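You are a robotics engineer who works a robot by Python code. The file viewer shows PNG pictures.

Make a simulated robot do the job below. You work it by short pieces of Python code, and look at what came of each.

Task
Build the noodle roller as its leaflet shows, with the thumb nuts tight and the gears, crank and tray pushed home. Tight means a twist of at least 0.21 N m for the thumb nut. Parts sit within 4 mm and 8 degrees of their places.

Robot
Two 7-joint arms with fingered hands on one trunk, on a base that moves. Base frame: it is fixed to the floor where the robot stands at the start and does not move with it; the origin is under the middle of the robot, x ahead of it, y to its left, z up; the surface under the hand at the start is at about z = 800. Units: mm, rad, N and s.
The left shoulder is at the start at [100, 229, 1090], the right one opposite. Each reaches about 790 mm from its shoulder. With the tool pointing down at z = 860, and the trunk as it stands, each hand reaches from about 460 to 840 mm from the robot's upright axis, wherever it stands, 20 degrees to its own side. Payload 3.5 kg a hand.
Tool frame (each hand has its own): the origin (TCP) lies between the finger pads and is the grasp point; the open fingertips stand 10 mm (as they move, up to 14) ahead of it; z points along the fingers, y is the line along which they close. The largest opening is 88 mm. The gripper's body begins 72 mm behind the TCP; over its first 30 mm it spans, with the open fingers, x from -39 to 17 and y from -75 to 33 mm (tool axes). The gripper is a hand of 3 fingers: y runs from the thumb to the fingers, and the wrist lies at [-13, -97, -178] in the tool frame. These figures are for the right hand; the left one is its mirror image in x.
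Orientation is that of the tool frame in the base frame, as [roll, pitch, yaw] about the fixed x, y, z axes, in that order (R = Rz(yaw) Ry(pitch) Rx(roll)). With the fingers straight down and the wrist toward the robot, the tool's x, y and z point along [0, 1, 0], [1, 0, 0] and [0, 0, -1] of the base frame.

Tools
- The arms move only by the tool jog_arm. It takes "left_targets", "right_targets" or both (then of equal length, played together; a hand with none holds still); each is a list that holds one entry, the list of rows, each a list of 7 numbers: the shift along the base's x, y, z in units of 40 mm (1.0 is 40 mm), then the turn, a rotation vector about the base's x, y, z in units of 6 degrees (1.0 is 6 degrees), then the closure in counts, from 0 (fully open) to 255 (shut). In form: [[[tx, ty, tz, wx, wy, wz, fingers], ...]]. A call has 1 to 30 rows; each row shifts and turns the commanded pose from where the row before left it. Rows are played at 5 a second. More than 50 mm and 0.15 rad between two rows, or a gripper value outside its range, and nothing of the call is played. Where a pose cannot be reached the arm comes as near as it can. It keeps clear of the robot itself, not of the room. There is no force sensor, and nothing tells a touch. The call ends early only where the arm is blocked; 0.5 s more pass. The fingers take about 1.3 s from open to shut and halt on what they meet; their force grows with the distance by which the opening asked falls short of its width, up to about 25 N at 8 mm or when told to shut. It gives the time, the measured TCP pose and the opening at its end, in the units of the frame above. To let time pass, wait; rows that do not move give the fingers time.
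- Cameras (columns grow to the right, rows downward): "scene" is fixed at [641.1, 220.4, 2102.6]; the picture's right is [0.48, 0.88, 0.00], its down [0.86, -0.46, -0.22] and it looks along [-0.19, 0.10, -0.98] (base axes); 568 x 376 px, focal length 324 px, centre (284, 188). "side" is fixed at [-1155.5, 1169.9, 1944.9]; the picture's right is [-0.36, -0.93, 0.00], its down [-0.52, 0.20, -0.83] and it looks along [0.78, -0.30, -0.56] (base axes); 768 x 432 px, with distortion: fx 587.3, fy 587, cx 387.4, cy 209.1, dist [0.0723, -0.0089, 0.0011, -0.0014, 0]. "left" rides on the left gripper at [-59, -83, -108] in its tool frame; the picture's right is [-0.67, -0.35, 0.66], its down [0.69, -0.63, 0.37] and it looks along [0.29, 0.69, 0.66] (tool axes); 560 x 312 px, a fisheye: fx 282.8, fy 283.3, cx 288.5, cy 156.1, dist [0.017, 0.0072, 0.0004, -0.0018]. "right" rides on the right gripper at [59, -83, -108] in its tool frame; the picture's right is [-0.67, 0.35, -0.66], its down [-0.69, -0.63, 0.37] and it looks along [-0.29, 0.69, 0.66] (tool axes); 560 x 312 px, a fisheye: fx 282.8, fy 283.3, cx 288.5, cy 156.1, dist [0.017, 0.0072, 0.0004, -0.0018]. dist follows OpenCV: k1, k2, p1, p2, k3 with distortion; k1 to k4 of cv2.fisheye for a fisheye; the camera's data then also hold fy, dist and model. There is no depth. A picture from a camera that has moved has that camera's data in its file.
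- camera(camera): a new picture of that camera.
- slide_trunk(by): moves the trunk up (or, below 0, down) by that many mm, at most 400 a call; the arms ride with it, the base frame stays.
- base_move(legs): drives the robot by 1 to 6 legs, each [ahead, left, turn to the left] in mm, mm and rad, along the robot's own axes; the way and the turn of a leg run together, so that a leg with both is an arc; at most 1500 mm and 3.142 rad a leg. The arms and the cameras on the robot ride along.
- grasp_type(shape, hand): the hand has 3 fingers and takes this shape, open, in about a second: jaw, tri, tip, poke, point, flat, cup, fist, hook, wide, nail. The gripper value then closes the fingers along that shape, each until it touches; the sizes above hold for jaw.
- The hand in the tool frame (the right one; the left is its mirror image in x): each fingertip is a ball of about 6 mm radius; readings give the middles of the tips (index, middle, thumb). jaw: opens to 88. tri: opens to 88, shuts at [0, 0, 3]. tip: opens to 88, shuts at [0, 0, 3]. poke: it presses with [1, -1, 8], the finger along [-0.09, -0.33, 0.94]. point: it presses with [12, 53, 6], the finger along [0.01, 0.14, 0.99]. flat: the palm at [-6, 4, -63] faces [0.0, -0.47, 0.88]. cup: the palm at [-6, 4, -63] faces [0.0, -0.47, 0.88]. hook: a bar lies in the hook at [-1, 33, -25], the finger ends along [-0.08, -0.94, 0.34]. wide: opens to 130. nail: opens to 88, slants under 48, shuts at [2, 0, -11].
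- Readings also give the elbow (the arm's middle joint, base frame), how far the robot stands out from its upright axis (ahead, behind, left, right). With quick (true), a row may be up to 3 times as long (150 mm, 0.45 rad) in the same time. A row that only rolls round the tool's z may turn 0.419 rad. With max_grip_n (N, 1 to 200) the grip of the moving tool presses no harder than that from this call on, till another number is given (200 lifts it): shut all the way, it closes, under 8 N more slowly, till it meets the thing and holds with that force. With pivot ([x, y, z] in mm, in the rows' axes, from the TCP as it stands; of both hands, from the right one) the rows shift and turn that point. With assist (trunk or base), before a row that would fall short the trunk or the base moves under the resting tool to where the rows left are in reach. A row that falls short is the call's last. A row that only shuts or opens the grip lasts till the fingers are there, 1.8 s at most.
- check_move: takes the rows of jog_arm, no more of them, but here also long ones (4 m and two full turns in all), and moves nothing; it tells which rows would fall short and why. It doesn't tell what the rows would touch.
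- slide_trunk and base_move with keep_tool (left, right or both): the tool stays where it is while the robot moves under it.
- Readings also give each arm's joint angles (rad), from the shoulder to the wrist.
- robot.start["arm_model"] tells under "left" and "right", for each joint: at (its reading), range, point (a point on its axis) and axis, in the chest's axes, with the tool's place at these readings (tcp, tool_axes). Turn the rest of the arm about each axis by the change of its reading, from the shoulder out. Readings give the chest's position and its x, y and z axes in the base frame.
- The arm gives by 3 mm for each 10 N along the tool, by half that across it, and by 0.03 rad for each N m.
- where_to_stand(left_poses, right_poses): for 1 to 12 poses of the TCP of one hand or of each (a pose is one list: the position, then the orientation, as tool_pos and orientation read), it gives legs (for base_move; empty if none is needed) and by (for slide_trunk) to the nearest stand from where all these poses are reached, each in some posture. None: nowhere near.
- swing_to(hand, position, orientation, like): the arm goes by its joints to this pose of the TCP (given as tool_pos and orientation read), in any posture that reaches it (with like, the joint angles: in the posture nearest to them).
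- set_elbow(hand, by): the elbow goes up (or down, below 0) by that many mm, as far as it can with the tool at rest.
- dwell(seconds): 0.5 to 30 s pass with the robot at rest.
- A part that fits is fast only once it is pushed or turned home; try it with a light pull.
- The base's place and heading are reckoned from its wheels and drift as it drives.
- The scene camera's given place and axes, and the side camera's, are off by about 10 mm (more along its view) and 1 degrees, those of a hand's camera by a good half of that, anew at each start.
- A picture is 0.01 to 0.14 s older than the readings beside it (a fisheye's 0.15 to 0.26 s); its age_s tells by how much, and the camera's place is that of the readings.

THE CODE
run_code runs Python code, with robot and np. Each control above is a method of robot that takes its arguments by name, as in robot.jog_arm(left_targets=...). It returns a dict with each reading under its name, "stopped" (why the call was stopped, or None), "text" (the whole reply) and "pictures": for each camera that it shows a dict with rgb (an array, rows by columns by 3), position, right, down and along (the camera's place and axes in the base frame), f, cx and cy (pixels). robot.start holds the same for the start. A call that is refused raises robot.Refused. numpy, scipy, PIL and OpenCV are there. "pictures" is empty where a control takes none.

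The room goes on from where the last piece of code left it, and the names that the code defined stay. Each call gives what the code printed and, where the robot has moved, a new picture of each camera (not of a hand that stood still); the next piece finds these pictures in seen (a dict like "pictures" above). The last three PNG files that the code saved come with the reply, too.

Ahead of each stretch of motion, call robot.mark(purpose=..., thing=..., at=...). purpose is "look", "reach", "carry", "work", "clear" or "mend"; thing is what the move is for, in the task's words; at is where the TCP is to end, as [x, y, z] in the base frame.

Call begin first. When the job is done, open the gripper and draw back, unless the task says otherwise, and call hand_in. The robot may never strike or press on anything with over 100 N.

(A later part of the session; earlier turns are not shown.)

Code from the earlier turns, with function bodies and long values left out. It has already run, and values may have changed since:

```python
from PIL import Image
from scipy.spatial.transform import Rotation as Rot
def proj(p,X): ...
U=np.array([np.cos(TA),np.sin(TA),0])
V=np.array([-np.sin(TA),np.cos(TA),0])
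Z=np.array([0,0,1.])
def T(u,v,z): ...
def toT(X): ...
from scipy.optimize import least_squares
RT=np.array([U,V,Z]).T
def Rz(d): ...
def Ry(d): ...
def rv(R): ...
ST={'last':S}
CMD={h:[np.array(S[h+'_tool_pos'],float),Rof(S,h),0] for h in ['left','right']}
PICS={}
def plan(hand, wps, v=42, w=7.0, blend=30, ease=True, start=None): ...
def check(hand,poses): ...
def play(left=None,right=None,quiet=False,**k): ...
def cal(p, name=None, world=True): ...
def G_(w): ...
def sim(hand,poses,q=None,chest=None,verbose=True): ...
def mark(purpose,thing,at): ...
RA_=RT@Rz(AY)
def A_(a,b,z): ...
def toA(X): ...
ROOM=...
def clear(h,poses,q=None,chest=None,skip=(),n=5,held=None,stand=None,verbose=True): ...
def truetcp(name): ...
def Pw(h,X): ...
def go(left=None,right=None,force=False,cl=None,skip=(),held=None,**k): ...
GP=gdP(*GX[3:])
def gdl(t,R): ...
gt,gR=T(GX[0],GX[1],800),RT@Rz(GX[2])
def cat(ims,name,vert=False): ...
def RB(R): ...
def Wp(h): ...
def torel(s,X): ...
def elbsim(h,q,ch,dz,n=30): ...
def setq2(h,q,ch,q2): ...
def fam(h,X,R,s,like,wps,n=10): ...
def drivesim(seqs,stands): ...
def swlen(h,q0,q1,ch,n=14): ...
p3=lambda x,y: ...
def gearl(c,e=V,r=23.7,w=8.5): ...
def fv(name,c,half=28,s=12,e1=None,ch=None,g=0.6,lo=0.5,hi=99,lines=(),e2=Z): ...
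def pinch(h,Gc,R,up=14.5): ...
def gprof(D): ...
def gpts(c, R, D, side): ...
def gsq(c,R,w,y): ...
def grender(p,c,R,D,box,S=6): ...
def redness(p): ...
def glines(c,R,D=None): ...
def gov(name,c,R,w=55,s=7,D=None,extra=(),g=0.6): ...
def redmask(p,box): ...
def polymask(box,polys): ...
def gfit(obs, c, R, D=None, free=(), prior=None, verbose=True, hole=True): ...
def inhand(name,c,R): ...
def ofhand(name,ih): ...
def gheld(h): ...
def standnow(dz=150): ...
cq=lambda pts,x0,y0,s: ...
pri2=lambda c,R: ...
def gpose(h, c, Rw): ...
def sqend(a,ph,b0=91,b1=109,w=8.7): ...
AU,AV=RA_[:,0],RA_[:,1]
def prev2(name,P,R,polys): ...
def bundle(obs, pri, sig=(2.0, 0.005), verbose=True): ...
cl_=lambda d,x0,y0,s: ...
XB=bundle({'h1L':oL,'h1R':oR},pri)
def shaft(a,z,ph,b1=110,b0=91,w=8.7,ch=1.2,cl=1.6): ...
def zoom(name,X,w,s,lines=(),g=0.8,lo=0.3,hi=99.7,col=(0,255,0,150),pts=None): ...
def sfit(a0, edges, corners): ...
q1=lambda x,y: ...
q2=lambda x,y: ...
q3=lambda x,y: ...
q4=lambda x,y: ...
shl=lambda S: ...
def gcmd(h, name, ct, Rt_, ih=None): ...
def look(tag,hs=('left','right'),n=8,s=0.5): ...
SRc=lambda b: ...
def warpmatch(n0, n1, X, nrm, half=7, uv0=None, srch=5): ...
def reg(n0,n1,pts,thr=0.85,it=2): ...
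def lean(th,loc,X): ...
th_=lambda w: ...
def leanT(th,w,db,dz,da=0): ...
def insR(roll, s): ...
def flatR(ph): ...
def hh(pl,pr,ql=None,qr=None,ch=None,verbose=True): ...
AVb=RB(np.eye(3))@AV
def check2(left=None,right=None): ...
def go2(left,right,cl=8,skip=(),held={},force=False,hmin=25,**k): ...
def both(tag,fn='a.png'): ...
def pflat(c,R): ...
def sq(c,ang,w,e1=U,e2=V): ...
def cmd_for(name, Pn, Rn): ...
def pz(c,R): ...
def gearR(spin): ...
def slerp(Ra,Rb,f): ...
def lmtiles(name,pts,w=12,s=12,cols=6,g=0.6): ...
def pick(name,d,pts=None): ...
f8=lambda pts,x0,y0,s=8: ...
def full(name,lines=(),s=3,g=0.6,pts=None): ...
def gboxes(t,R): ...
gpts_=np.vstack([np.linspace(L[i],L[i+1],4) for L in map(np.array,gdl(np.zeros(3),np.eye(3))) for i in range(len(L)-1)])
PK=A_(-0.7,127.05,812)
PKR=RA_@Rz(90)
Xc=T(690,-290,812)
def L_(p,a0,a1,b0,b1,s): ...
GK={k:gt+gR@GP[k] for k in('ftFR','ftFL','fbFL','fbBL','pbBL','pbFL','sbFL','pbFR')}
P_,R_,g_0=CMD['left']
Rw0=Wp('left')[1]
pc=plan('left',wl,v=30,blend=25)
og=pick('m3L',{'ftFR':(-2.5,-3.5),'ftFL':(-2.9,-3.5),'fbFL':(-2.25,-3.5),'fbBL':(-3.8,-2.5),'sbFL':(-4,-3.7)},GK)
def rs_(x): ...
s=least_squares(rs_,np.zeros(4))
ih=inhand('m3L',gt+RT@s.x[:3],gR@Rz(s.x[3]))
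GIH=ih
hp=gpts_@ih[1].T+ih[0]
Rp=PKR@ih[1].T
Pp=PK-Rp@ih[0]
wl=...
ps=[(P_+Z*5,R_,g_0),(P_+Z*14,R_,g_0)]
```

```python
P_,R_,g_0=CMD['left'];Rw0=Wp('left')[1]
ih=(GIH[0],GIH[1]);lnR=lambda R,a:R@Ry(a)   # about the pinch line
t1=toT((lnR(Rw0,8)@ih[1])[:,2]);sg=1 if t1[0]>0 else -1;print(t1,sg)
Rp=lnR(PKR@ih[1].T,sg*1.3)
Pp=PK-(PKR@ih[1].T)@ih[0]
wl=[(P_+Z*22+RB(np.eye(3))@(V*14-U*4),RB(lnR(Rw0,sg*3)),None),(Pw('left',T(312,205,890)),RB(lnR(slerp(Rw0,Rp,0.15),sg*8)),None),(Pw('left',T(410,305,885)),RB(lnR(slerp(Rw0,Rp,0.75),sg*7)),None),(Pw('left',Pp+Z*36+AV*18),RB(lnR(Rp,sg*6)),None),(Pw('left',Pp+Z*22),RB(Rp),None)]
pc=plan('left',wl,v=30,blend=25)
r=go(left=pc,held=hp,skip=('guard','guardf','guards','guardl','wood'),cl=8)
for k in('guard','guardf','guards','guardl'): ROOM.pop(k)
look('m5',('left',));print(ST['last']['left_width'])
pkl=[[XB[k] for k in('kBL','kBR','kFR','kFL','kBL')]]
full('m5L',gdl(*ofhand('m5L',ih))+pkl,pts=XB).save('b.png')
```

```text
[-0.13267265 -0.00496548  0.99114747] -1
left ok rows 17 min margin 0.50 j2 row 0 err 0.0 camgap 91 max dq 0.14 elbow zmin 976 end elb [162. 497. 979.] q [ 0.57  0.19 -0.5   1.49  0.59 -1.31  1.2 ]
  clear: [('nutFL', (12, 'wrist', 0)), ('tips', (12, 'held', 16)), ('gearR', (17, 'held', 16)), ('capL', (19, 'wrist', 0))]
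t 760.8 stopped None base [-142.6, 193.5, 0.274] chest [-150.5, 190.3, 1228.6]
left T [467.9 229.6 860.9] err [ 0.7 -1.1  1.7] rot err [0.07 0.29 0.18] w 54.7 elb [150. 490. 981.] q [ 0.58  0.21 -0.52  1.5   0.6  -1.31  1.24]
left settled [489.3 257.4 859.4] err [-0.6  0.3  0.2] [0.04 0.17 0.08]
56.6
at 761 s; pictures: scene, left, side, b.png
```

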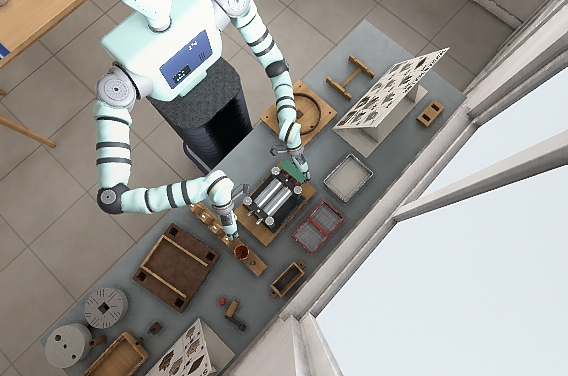

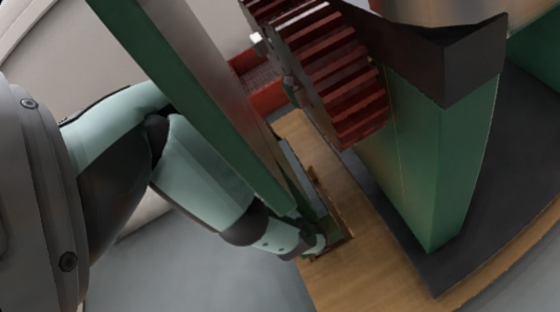

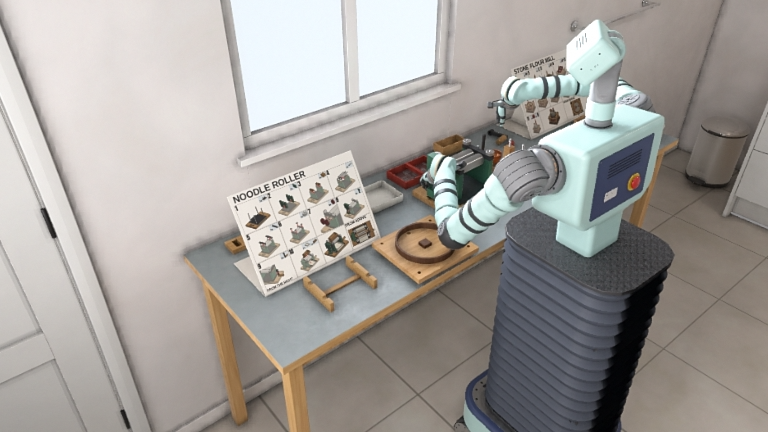

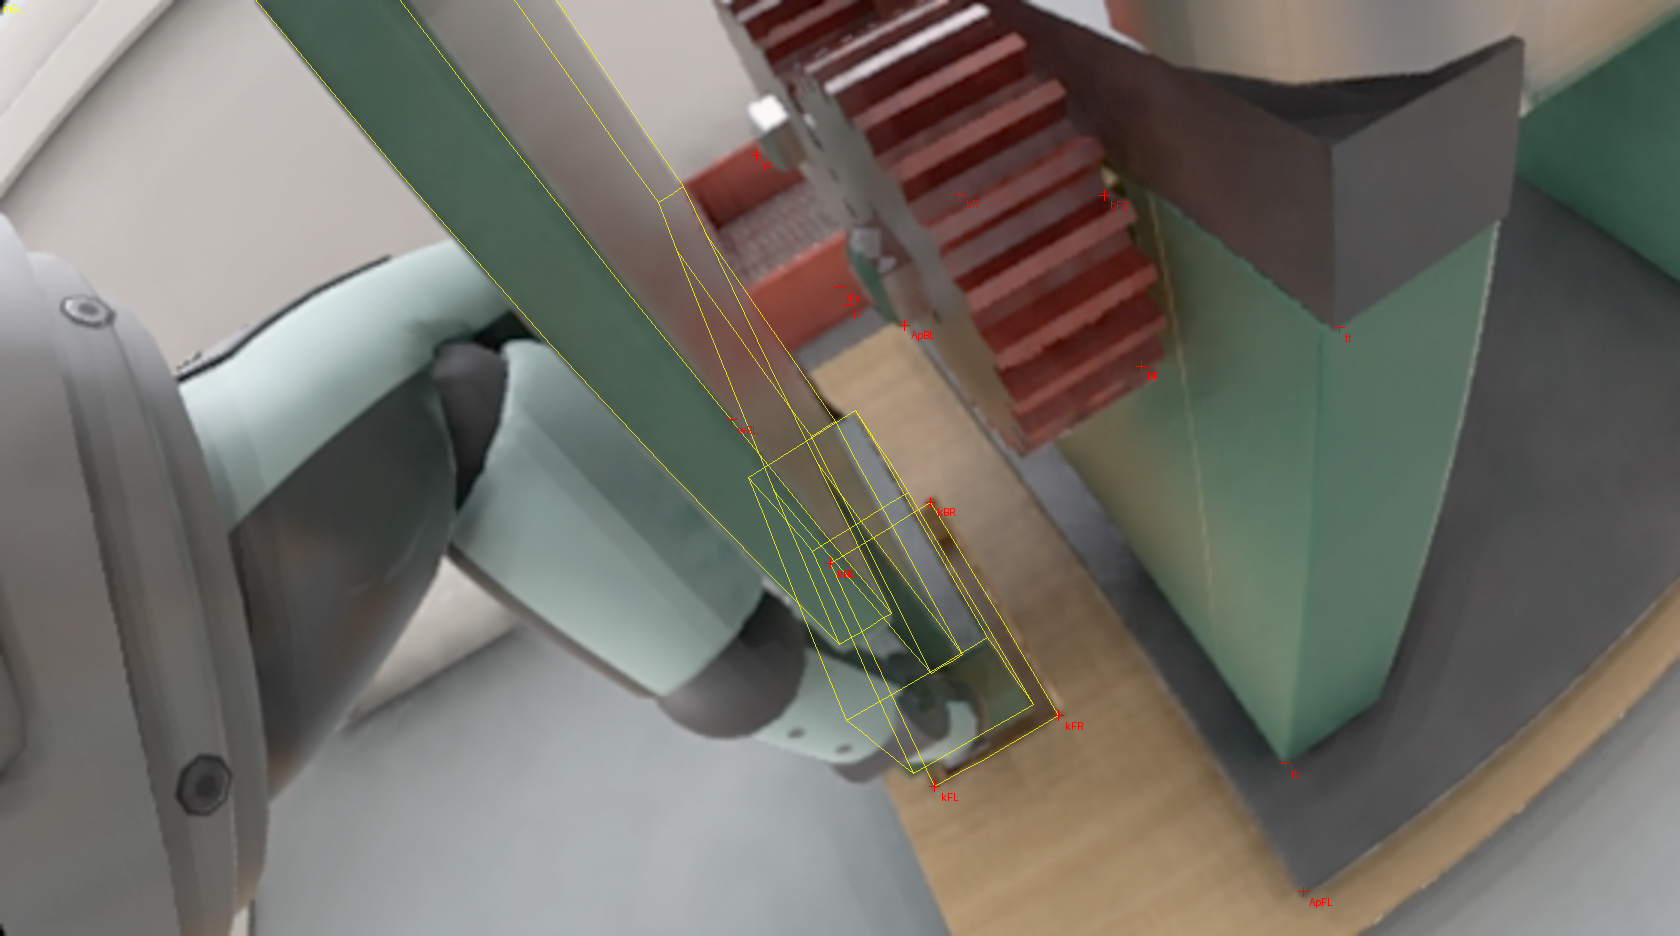

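```python
tg,Rg_=ofhand('m5L',ih)
K5={k:XB[k] for k in('kBR','kFR','kFL','ApFL','fb','ft')};K5.update({'g'+k:tg+Rg_@GP[k] for k in('ftFR','ftFL','fbFL','fbBL')})
lmtiles('m5L',K5,w=11,s=12,cols=5).save('a.png');print(toA(tg).round(1),np.degrees(RA_.T@rv(Rg_@PKR.T)).round(1))
```

```text
[ -1.8 129.1 834.5] [-1.3  0.2  0.1]
at 761 s; pictures: a.png
```

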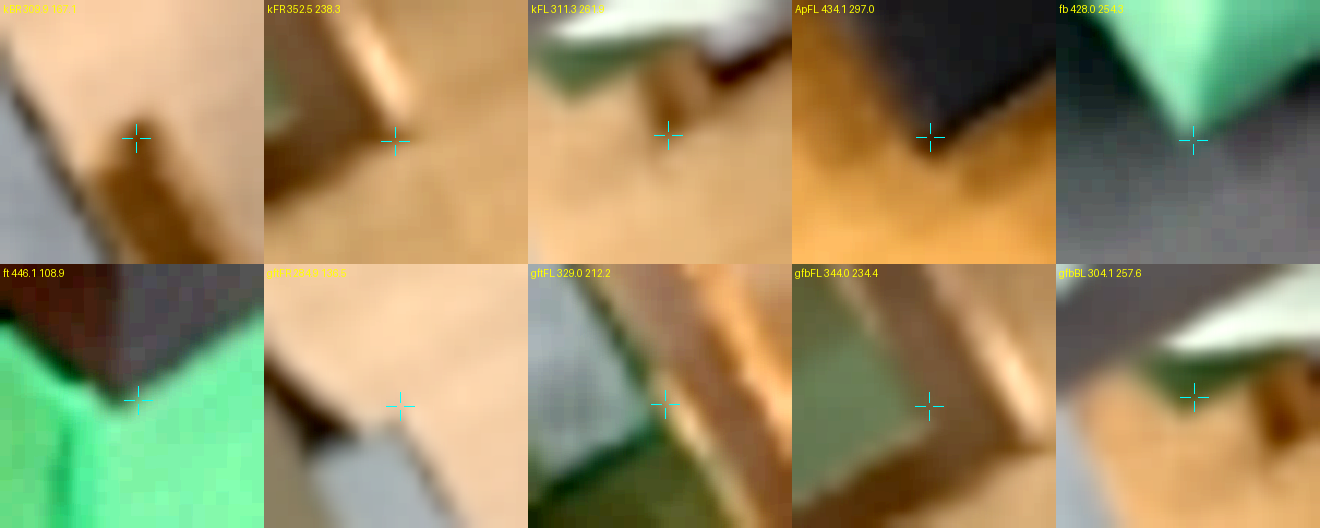

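```python
tg2=tg-AU*0.4+AV*0.3;ih2=inhand('m5L',tg2,Rg_)
Rtar=Rot.from_rotvec(AU*np.radians(-0.6)).as_matrix()@PKR
Pc,Rc=gcmd('left','m5L',A_(-0.7,127.05,830),Rtar,ih=ih2);P_,R_,g_0=CMD['left'];print(toT(Pc-P_).round(1))
ps=[(Pc+Z*z,Rc,g_0) for z in (1,-2,-6,-11,-15)]
mark('carry','guard',ps[-1][0])
r=play(left=ps);look('m6',('left',));print(ST['last']['left_width'],ST['last']['left_fingertips'])
tg,Rg_=ofhand('m6L',ih2);print(toA(tg).round(1),np.degrees(RA_.T@rv(Rg_@PKR.T)).round(1))
full('m6L',gdl(tg,Rg_)+pkl,pts=XB).save('b.png');zoom('m6L',A_(-15,120,825),60,8,g=0.5).save('a.png')
```

```text
[ 1.4 -2.6 -4.5]
t 762.8 stopped None base [-142.6, 193.5, 0.274] chest [-150.4, 190.1, 1228.6]
left T [467.8 228.1 839.1] err [-0.8 -0.  -0.6] rot err [-0.08 -0.15  0.19] w 54.2 elb [145. 486. 982.] q [ 0.57  0.2  -0.55  1.44  0.55 -1.23  1.22]
left settled [490.9 254.3 839.2] err [-0.5 -0.2 -0.5] [ 0.05 -0.28  0.17]
54.4 [[-5.3, 33.6, 3.4], [9.1, 33.9, 2.7], [-0.2, -34.1, 1.4]]
[ -0.5 126.5 814.3] [-0.6 -0.4  0.1]
at 763 s; pictures: scene, left, side, b.png, a.png
```

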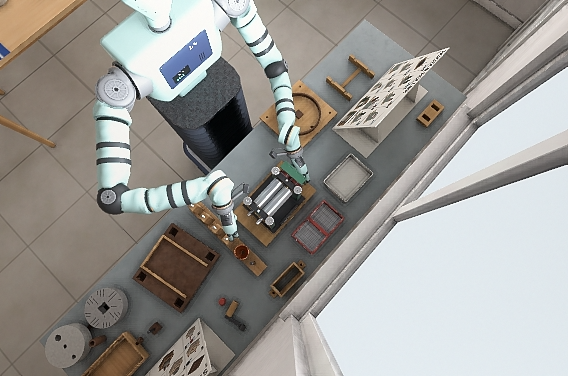

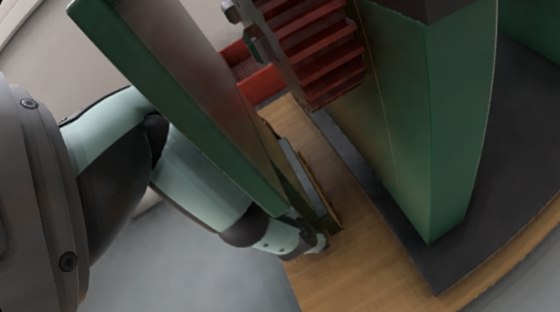

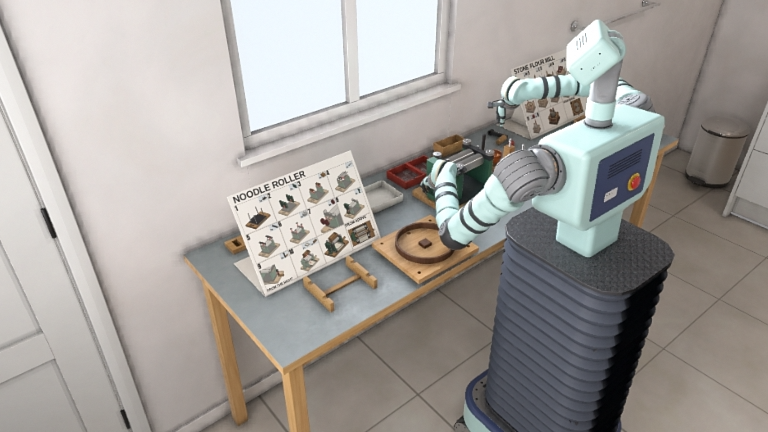

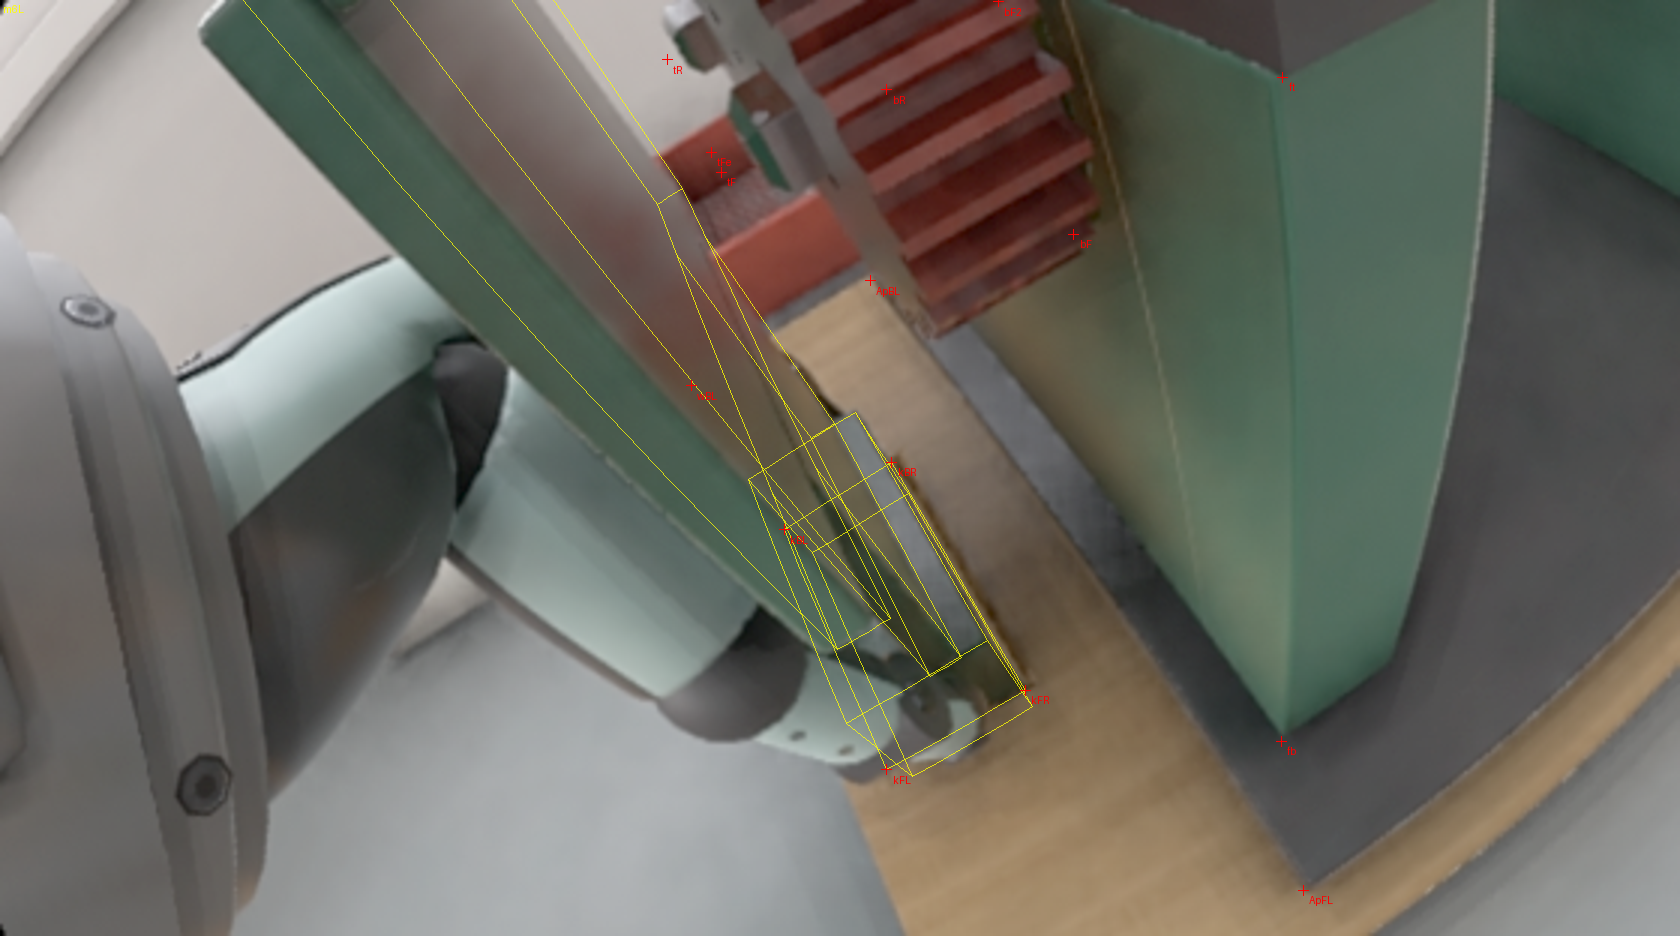

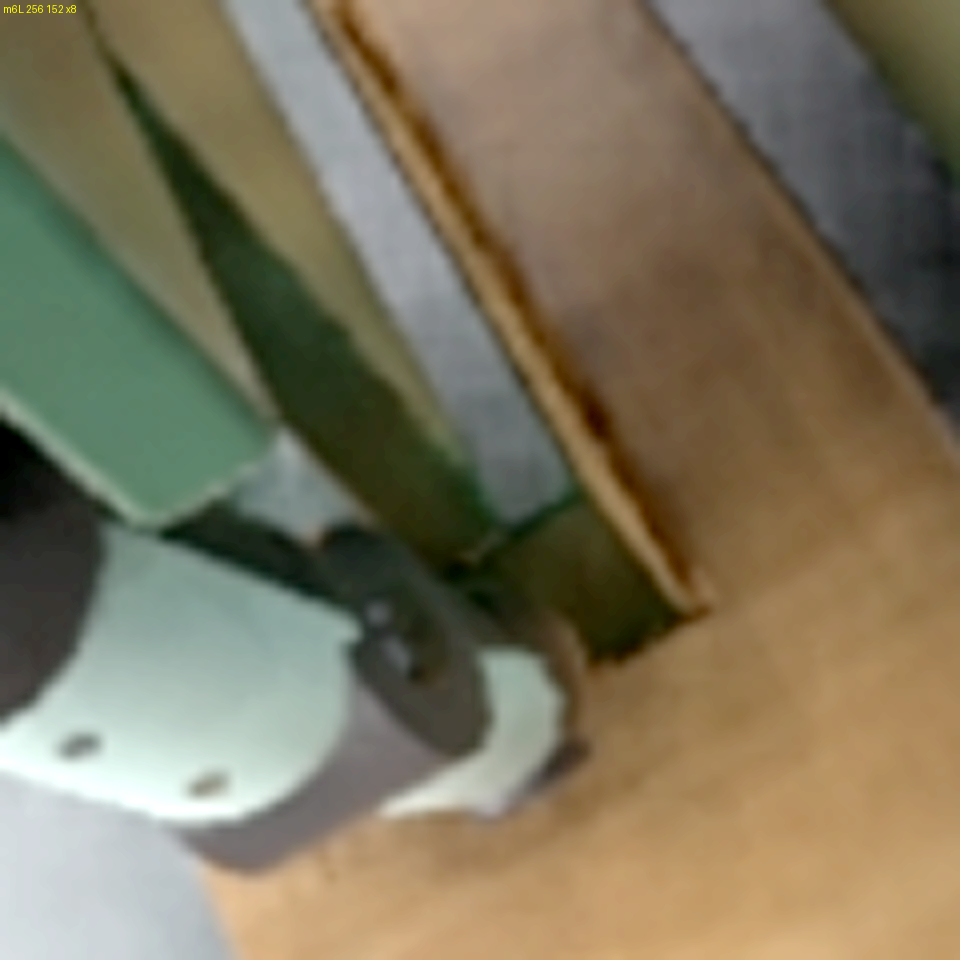

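```python
P_,R_,g_0=CMD['left']
ps=[(P_-Z*z+AVb*0.3,R_,g_0) for z in (2.5,5)]
r=play(left=ps);look('m7',('left',));print(ST['last']['left_width'],ST['last']['left_fingertips'])
K7={k:(XB[k],Z) for k in('kFR','ApFL','fb','ft','kBR')}
tg,Rg_=ofhand('m7L',ih2);print(toA(tg).round(1),np.degrees(RA_.T@rv(Rg_@PKR.T)).round(1))
full('m7L',gdl(tg,Rg_)+pkl,pts=XB).save('b.png')
```

```text
t 764.2 stopped None base [-142.6, 193.5, 0.274] chest [-151.4, 189.7, 1228.7]
left T [467.6 227.7 837.2] err [-1.  -0.7  2.5] rot err [-0.09 -0.47  0.19] w 57.4 elb [145. 487. 980.] q [ 0.57  0.2  -0.55  1.44  0.54 -1.22  1.22]
left settled [490.7 255.5 837.7] err [-0.6  0.7  3. ] [-0.01 -0.4   0.14]
54.8 [[-5.2, 33.1, 3.4], [7.7, 33.8, 3.3], [-0.3, -34.2, 2.5]]
[ -0.5 127.7 812.8] [-0.6 -0.6  0. ]
at 765 s; pictures: scene, side, b.png
```

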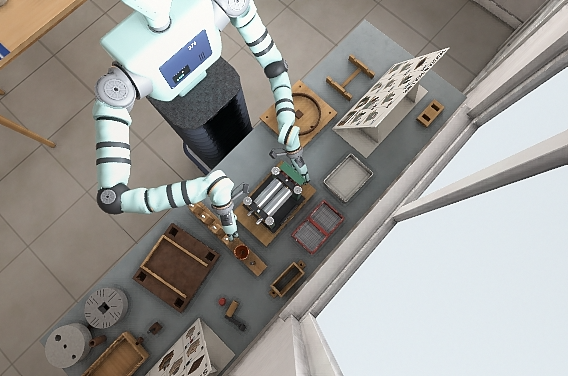

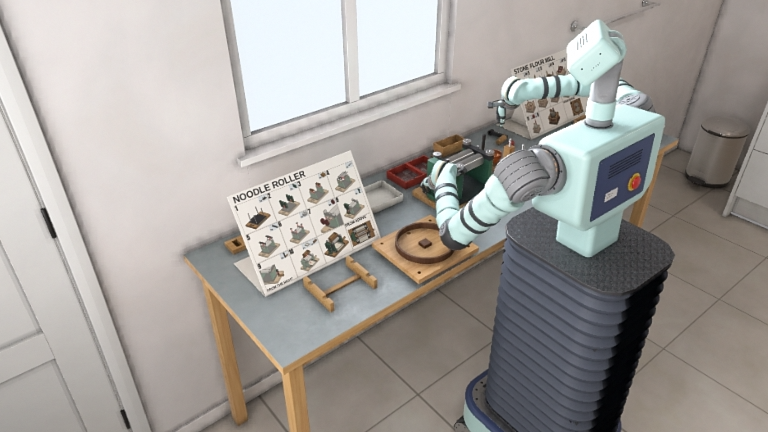

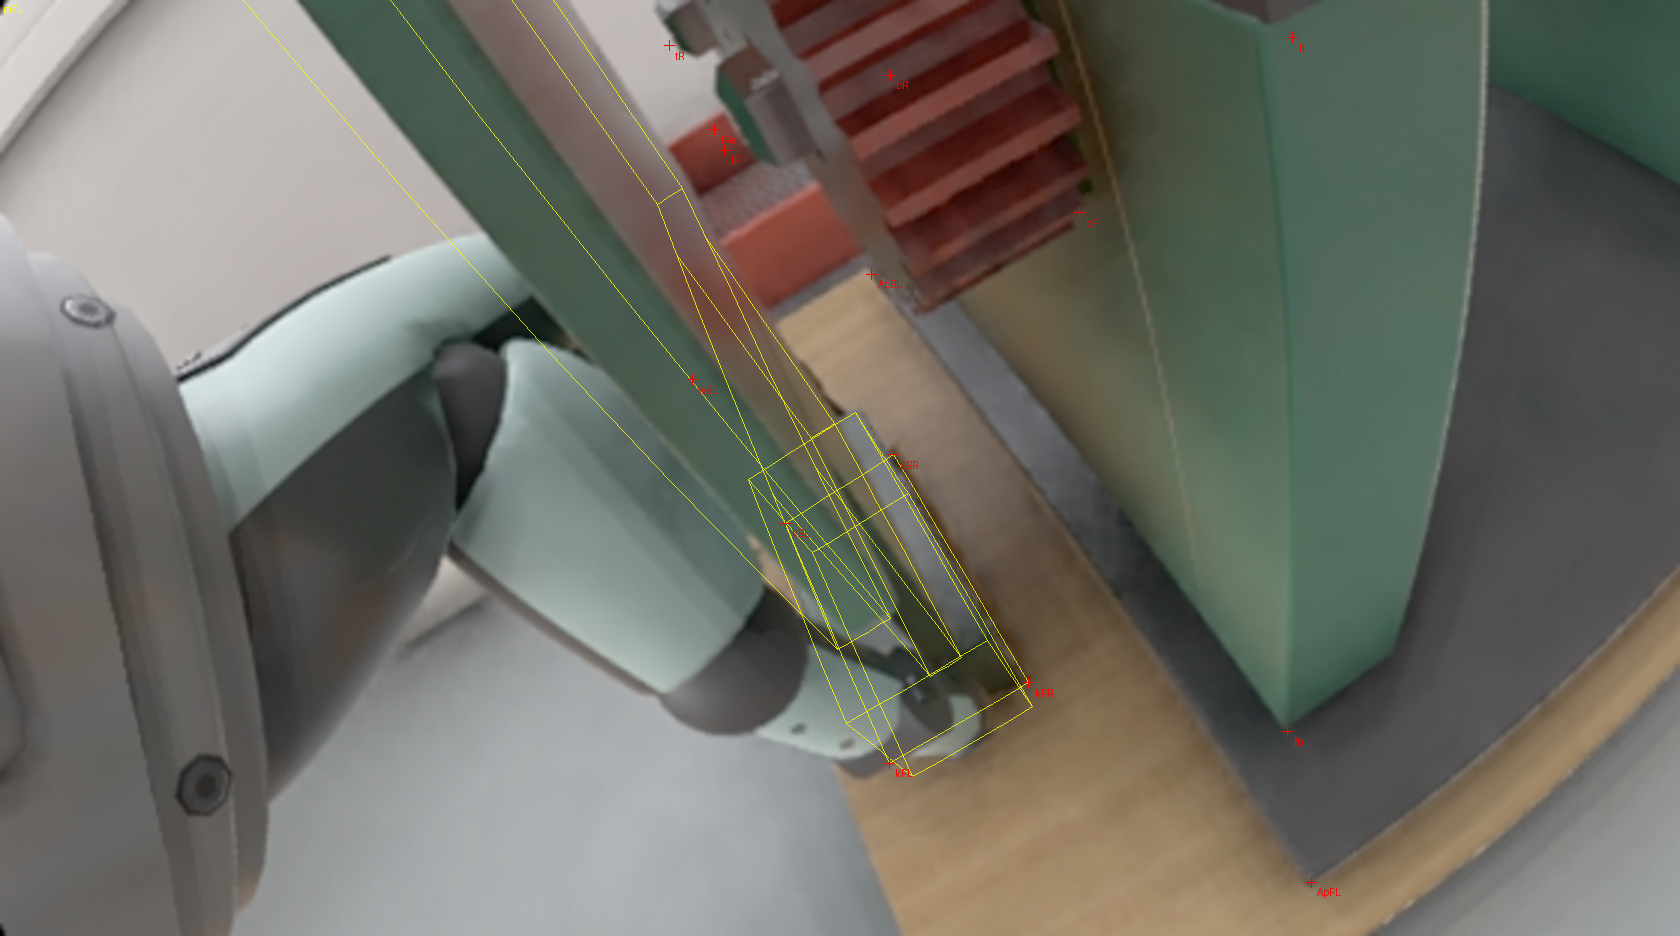

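```python
Xt=T(649,408,815);o=[]
for n in PICS:
    try: p=cal(n)
    except Exception: continue
    if p.get('cam') not in('left','right'): continue
    d=Xt-p['position'];D=np.linalg.norm(d)
    if d@p['along']<0.3*D: continue
    uv=proj(p,Xt)[0]
    if 20<uv[0]<540 and 15<uv[1]<297: o.append((round(D),n,uv.round(0),toT(p['position']).round(0)))
o.sort(key=lambda a:a[0])
for a in o[:24]: print(a)
ims=[zoom(a[1],Xt,int(np.clip(283*135/a[0],20,150)),2,g=0.6).resize((280,280)) for a in o[:24]]
W=Image.new('RGB',(280*6,280*4))
for i,im in enumerate(ims): W.paste(im,((i%6)*280,(i//6)*280))
W.save('a.png')
```

```text
(201, 'f2a', array([536., 240.]), array([ 632.,  379., 1013.]))
(242, 'c2c', array([283.,  81.]), array([446., 384., 943.]))
(257, 'c2a', array([302.,  95.]), array([445., 384., 969.]))
(299, 'nFb', array([157., 184.]), array([395., 287., 915.]))
(300, 'f1g', array([265.,  97.]), array([400., 347., 972.]))
(309, 'nFc', array([185., 191.]), array([395., 290., 946.]))
(315, 'nFa', array([188., 191.]), array([391., 289., 952.]))
(335, 'm7L', array([131., 164.]), array([395., 238., 953.]))
(336, 'm6L', array([131., 165.]), array([396., 236., 955.]))
(337, 'bl7', array([84., 35.]), array([ 469.,  260., 1059.]))
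(337, 'bl8', array([84., 35.]), array([ 469.,  260., 1059.]))
(337, 'dr1R', array([85., 35.]), array([ 470.,  260., 1059.]))
(337, 'blt2', array([86., 36.]), array([ 470.,  262., 1060.]))
(338, 'dr2R', array([84., 36.]), array([ 469.,  259., 1060.]))
(338, 'blt1', array([86., 37.]), array([ 469.,  262., 1061.]))
(344, 'm5L', array([143., 171.]), array([395., 241., 976.]))
(350, 'f1b', array([311., 131.]), array([ 400.,  348., 1053.]))
(392, 's5L', array([322., 276.]), array([ 339.,  431., 1054.]))
(393, 's5R', array([226., 197.]), array([ 449.,  244., 1110.]))
(397, 's4R2', array([225., 190.]), array([ 450.,  236., 1113.]))
(398, 'b2j', array([365., 184.]), array([ 474.,  118., 1023.]))
(407, 'l5R', array([116.,  28.]), array([ 413.,  233., 1098.]))
(407, 'l8R', array([116.,  28.]), array([ 414.,  233., 1098.]))
(408, 'l7R', array([116.,  28.]), array([ 413.,  232., 1098.]))
at 765 s; pictures: a.png
```

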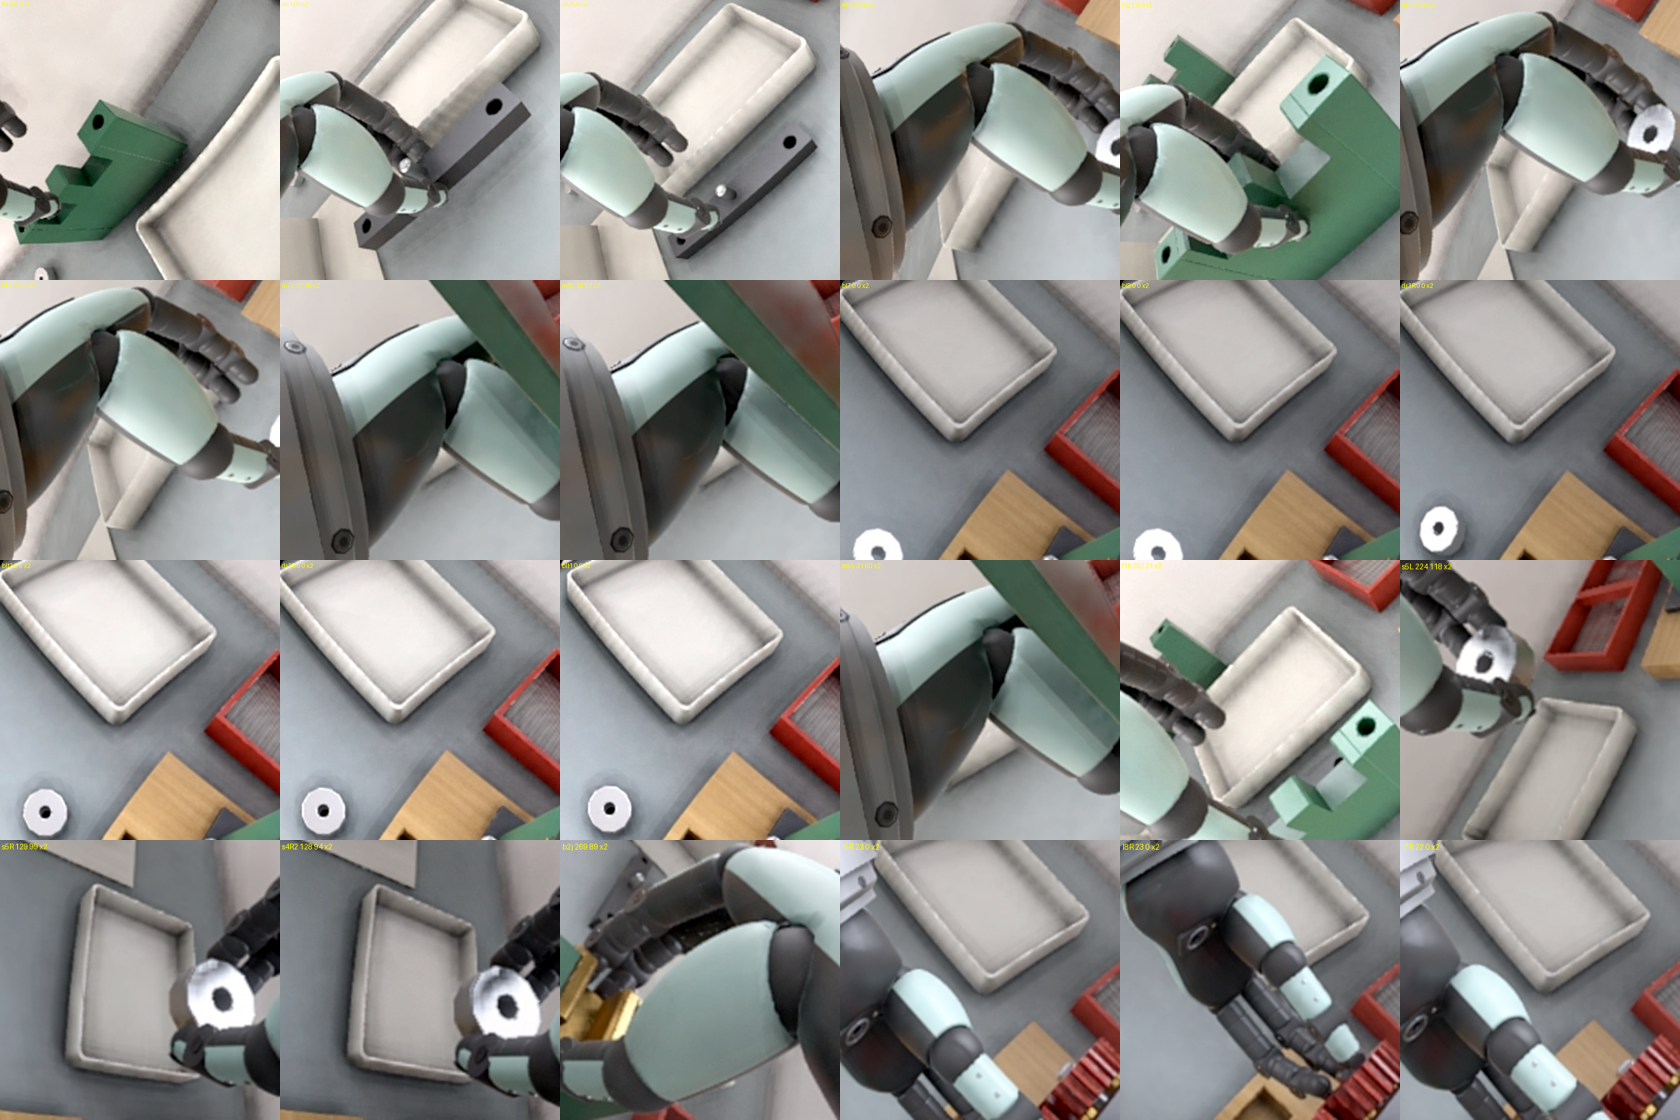

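```python
cat([fv(n,T(649,408,825),110,3.6,e1=-V,e2=U,g=1.0) for n in('k1R','s5R')],'a.png')
cat([fv(n,T(649,408,825),110,3.6,e1=-V,e2=U,g=1.0) for n in('bl7','c2a')],'b.png')
cat([zoom('c2a',T(620,350,815),70,6,g=1.2),zoom('k1R',T(640,360,815),70,6,g=1.2)],'c.png')
```

```text
at 765 s; pictures: a.png, b.png, c.png
```

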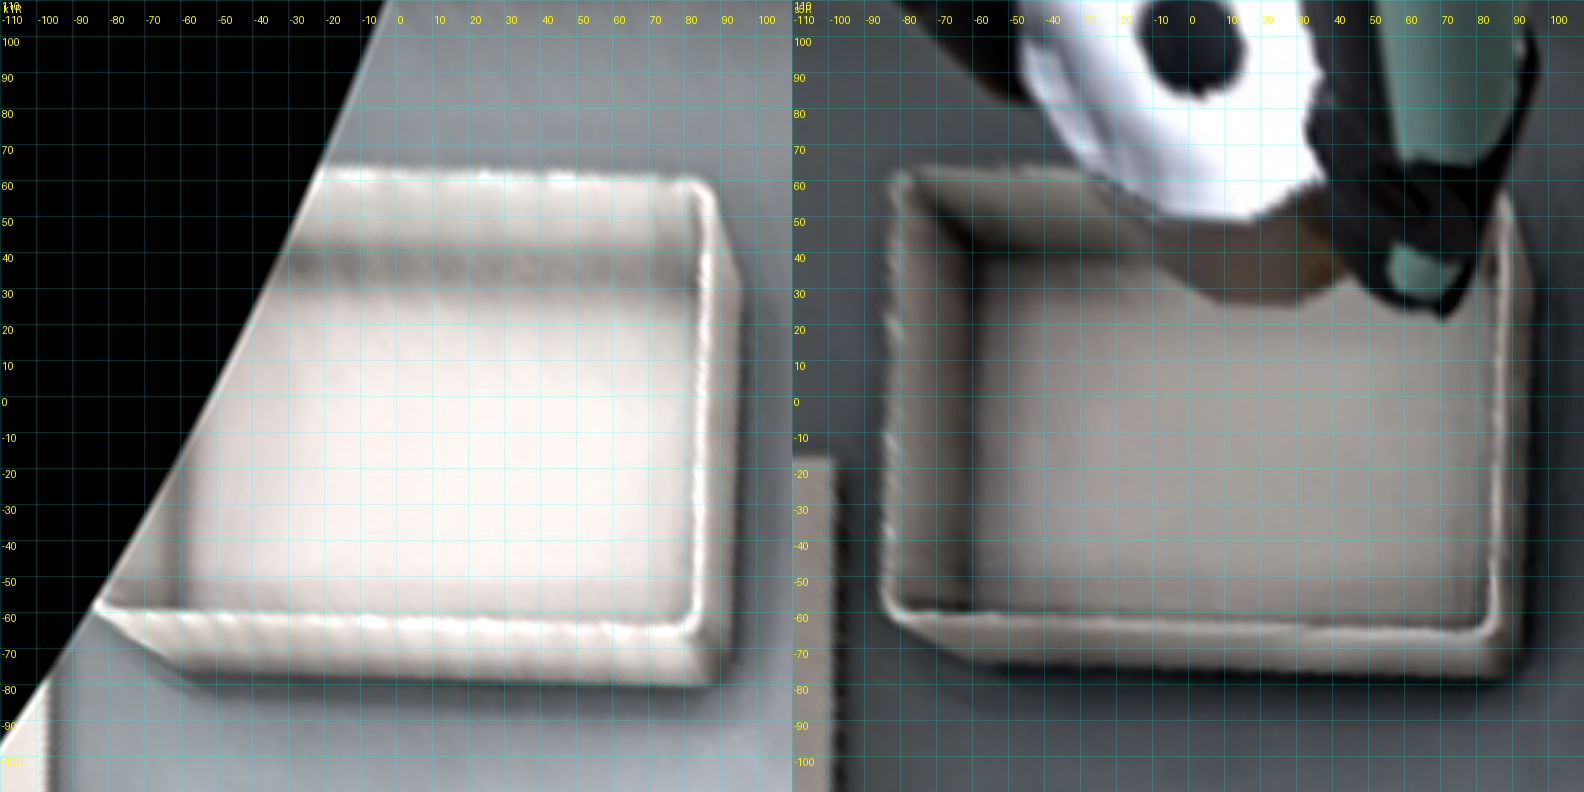

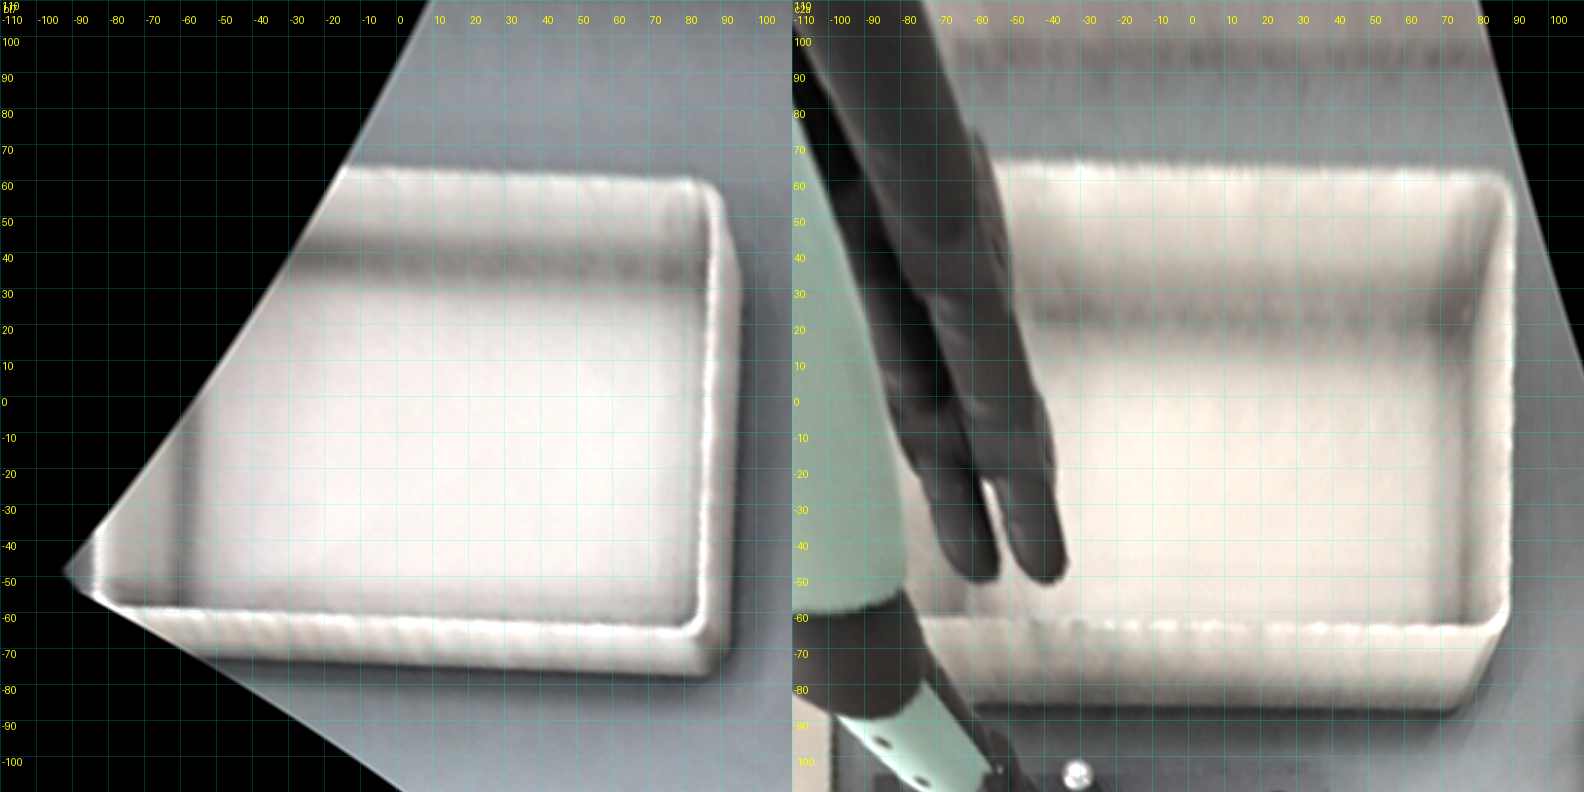

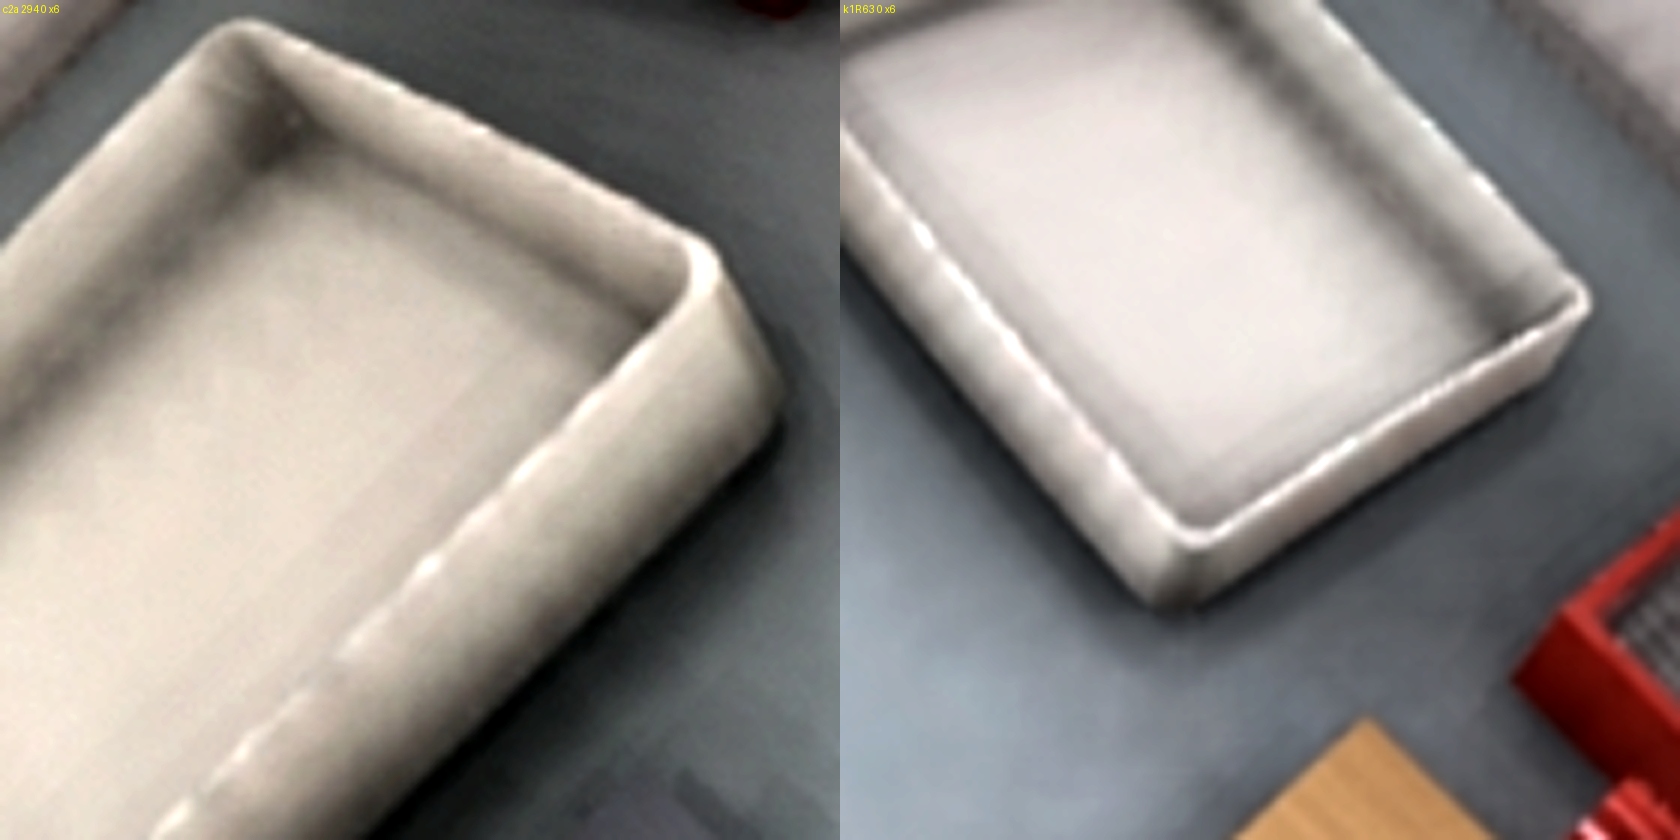

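```python
CK=dict(rh=10,lh=22,L=80,ya=0,ta=9,wa=14,rg=10.5,lg=48,gap=1,ext=7)
def crankl(H,R,D=None):
    # crank frame: x along the arm from the hub, y along the handle
    D=D or CK;f=lambda P:np.array(P)@R.T+H;o=[]
    cy=lambda x,y,r:[[x+r*np.cos(t),y,r*np.sin(t)] for t in np.linspace(0,2*np.pi,25)]
    y0=D['ya']+D['ta']/2+D['gap']
    o+=[f(cy(0,s*D['lh']/2,D['rh'])) for s in(1,-1)]+[f(cy(D['L'],y,D['rg'])) for y in(y0,y0+D['lg'])]
    b=lambda x:[[x,D['ya']+i*D['ta']/2,j*D['wa']/2] for i,j in((1,1),(1,-1),(-1,-1),(-1,1),(1,1))]
    A,B=b(D['rh']*0.7),b(D['L']+D['ext']);o+=[f(B)]+[f([A[i],B[i]]) for i in range(4)]
    return o
CH=T(729,-303,810);CR=RT@Rz(4)@np.array([[-1,0,0],[0,1,0],[0,0,-1.]])
cat([zoom(n,Xc,w,s,g=0.5,lines=crankl(CH,CR)) for n,w,s in(('m1R',40,7),('n2h',40,7),('n1p',40,7))],'a.png')
cat([zoom(n,Xc+U*10,93,3,g=0.5,lines=crankl(CH,CR)) for n in('b4g','b4a','b4c')],'b.png')
```

```text
at 765 s; pictures: a.png, b.png
```

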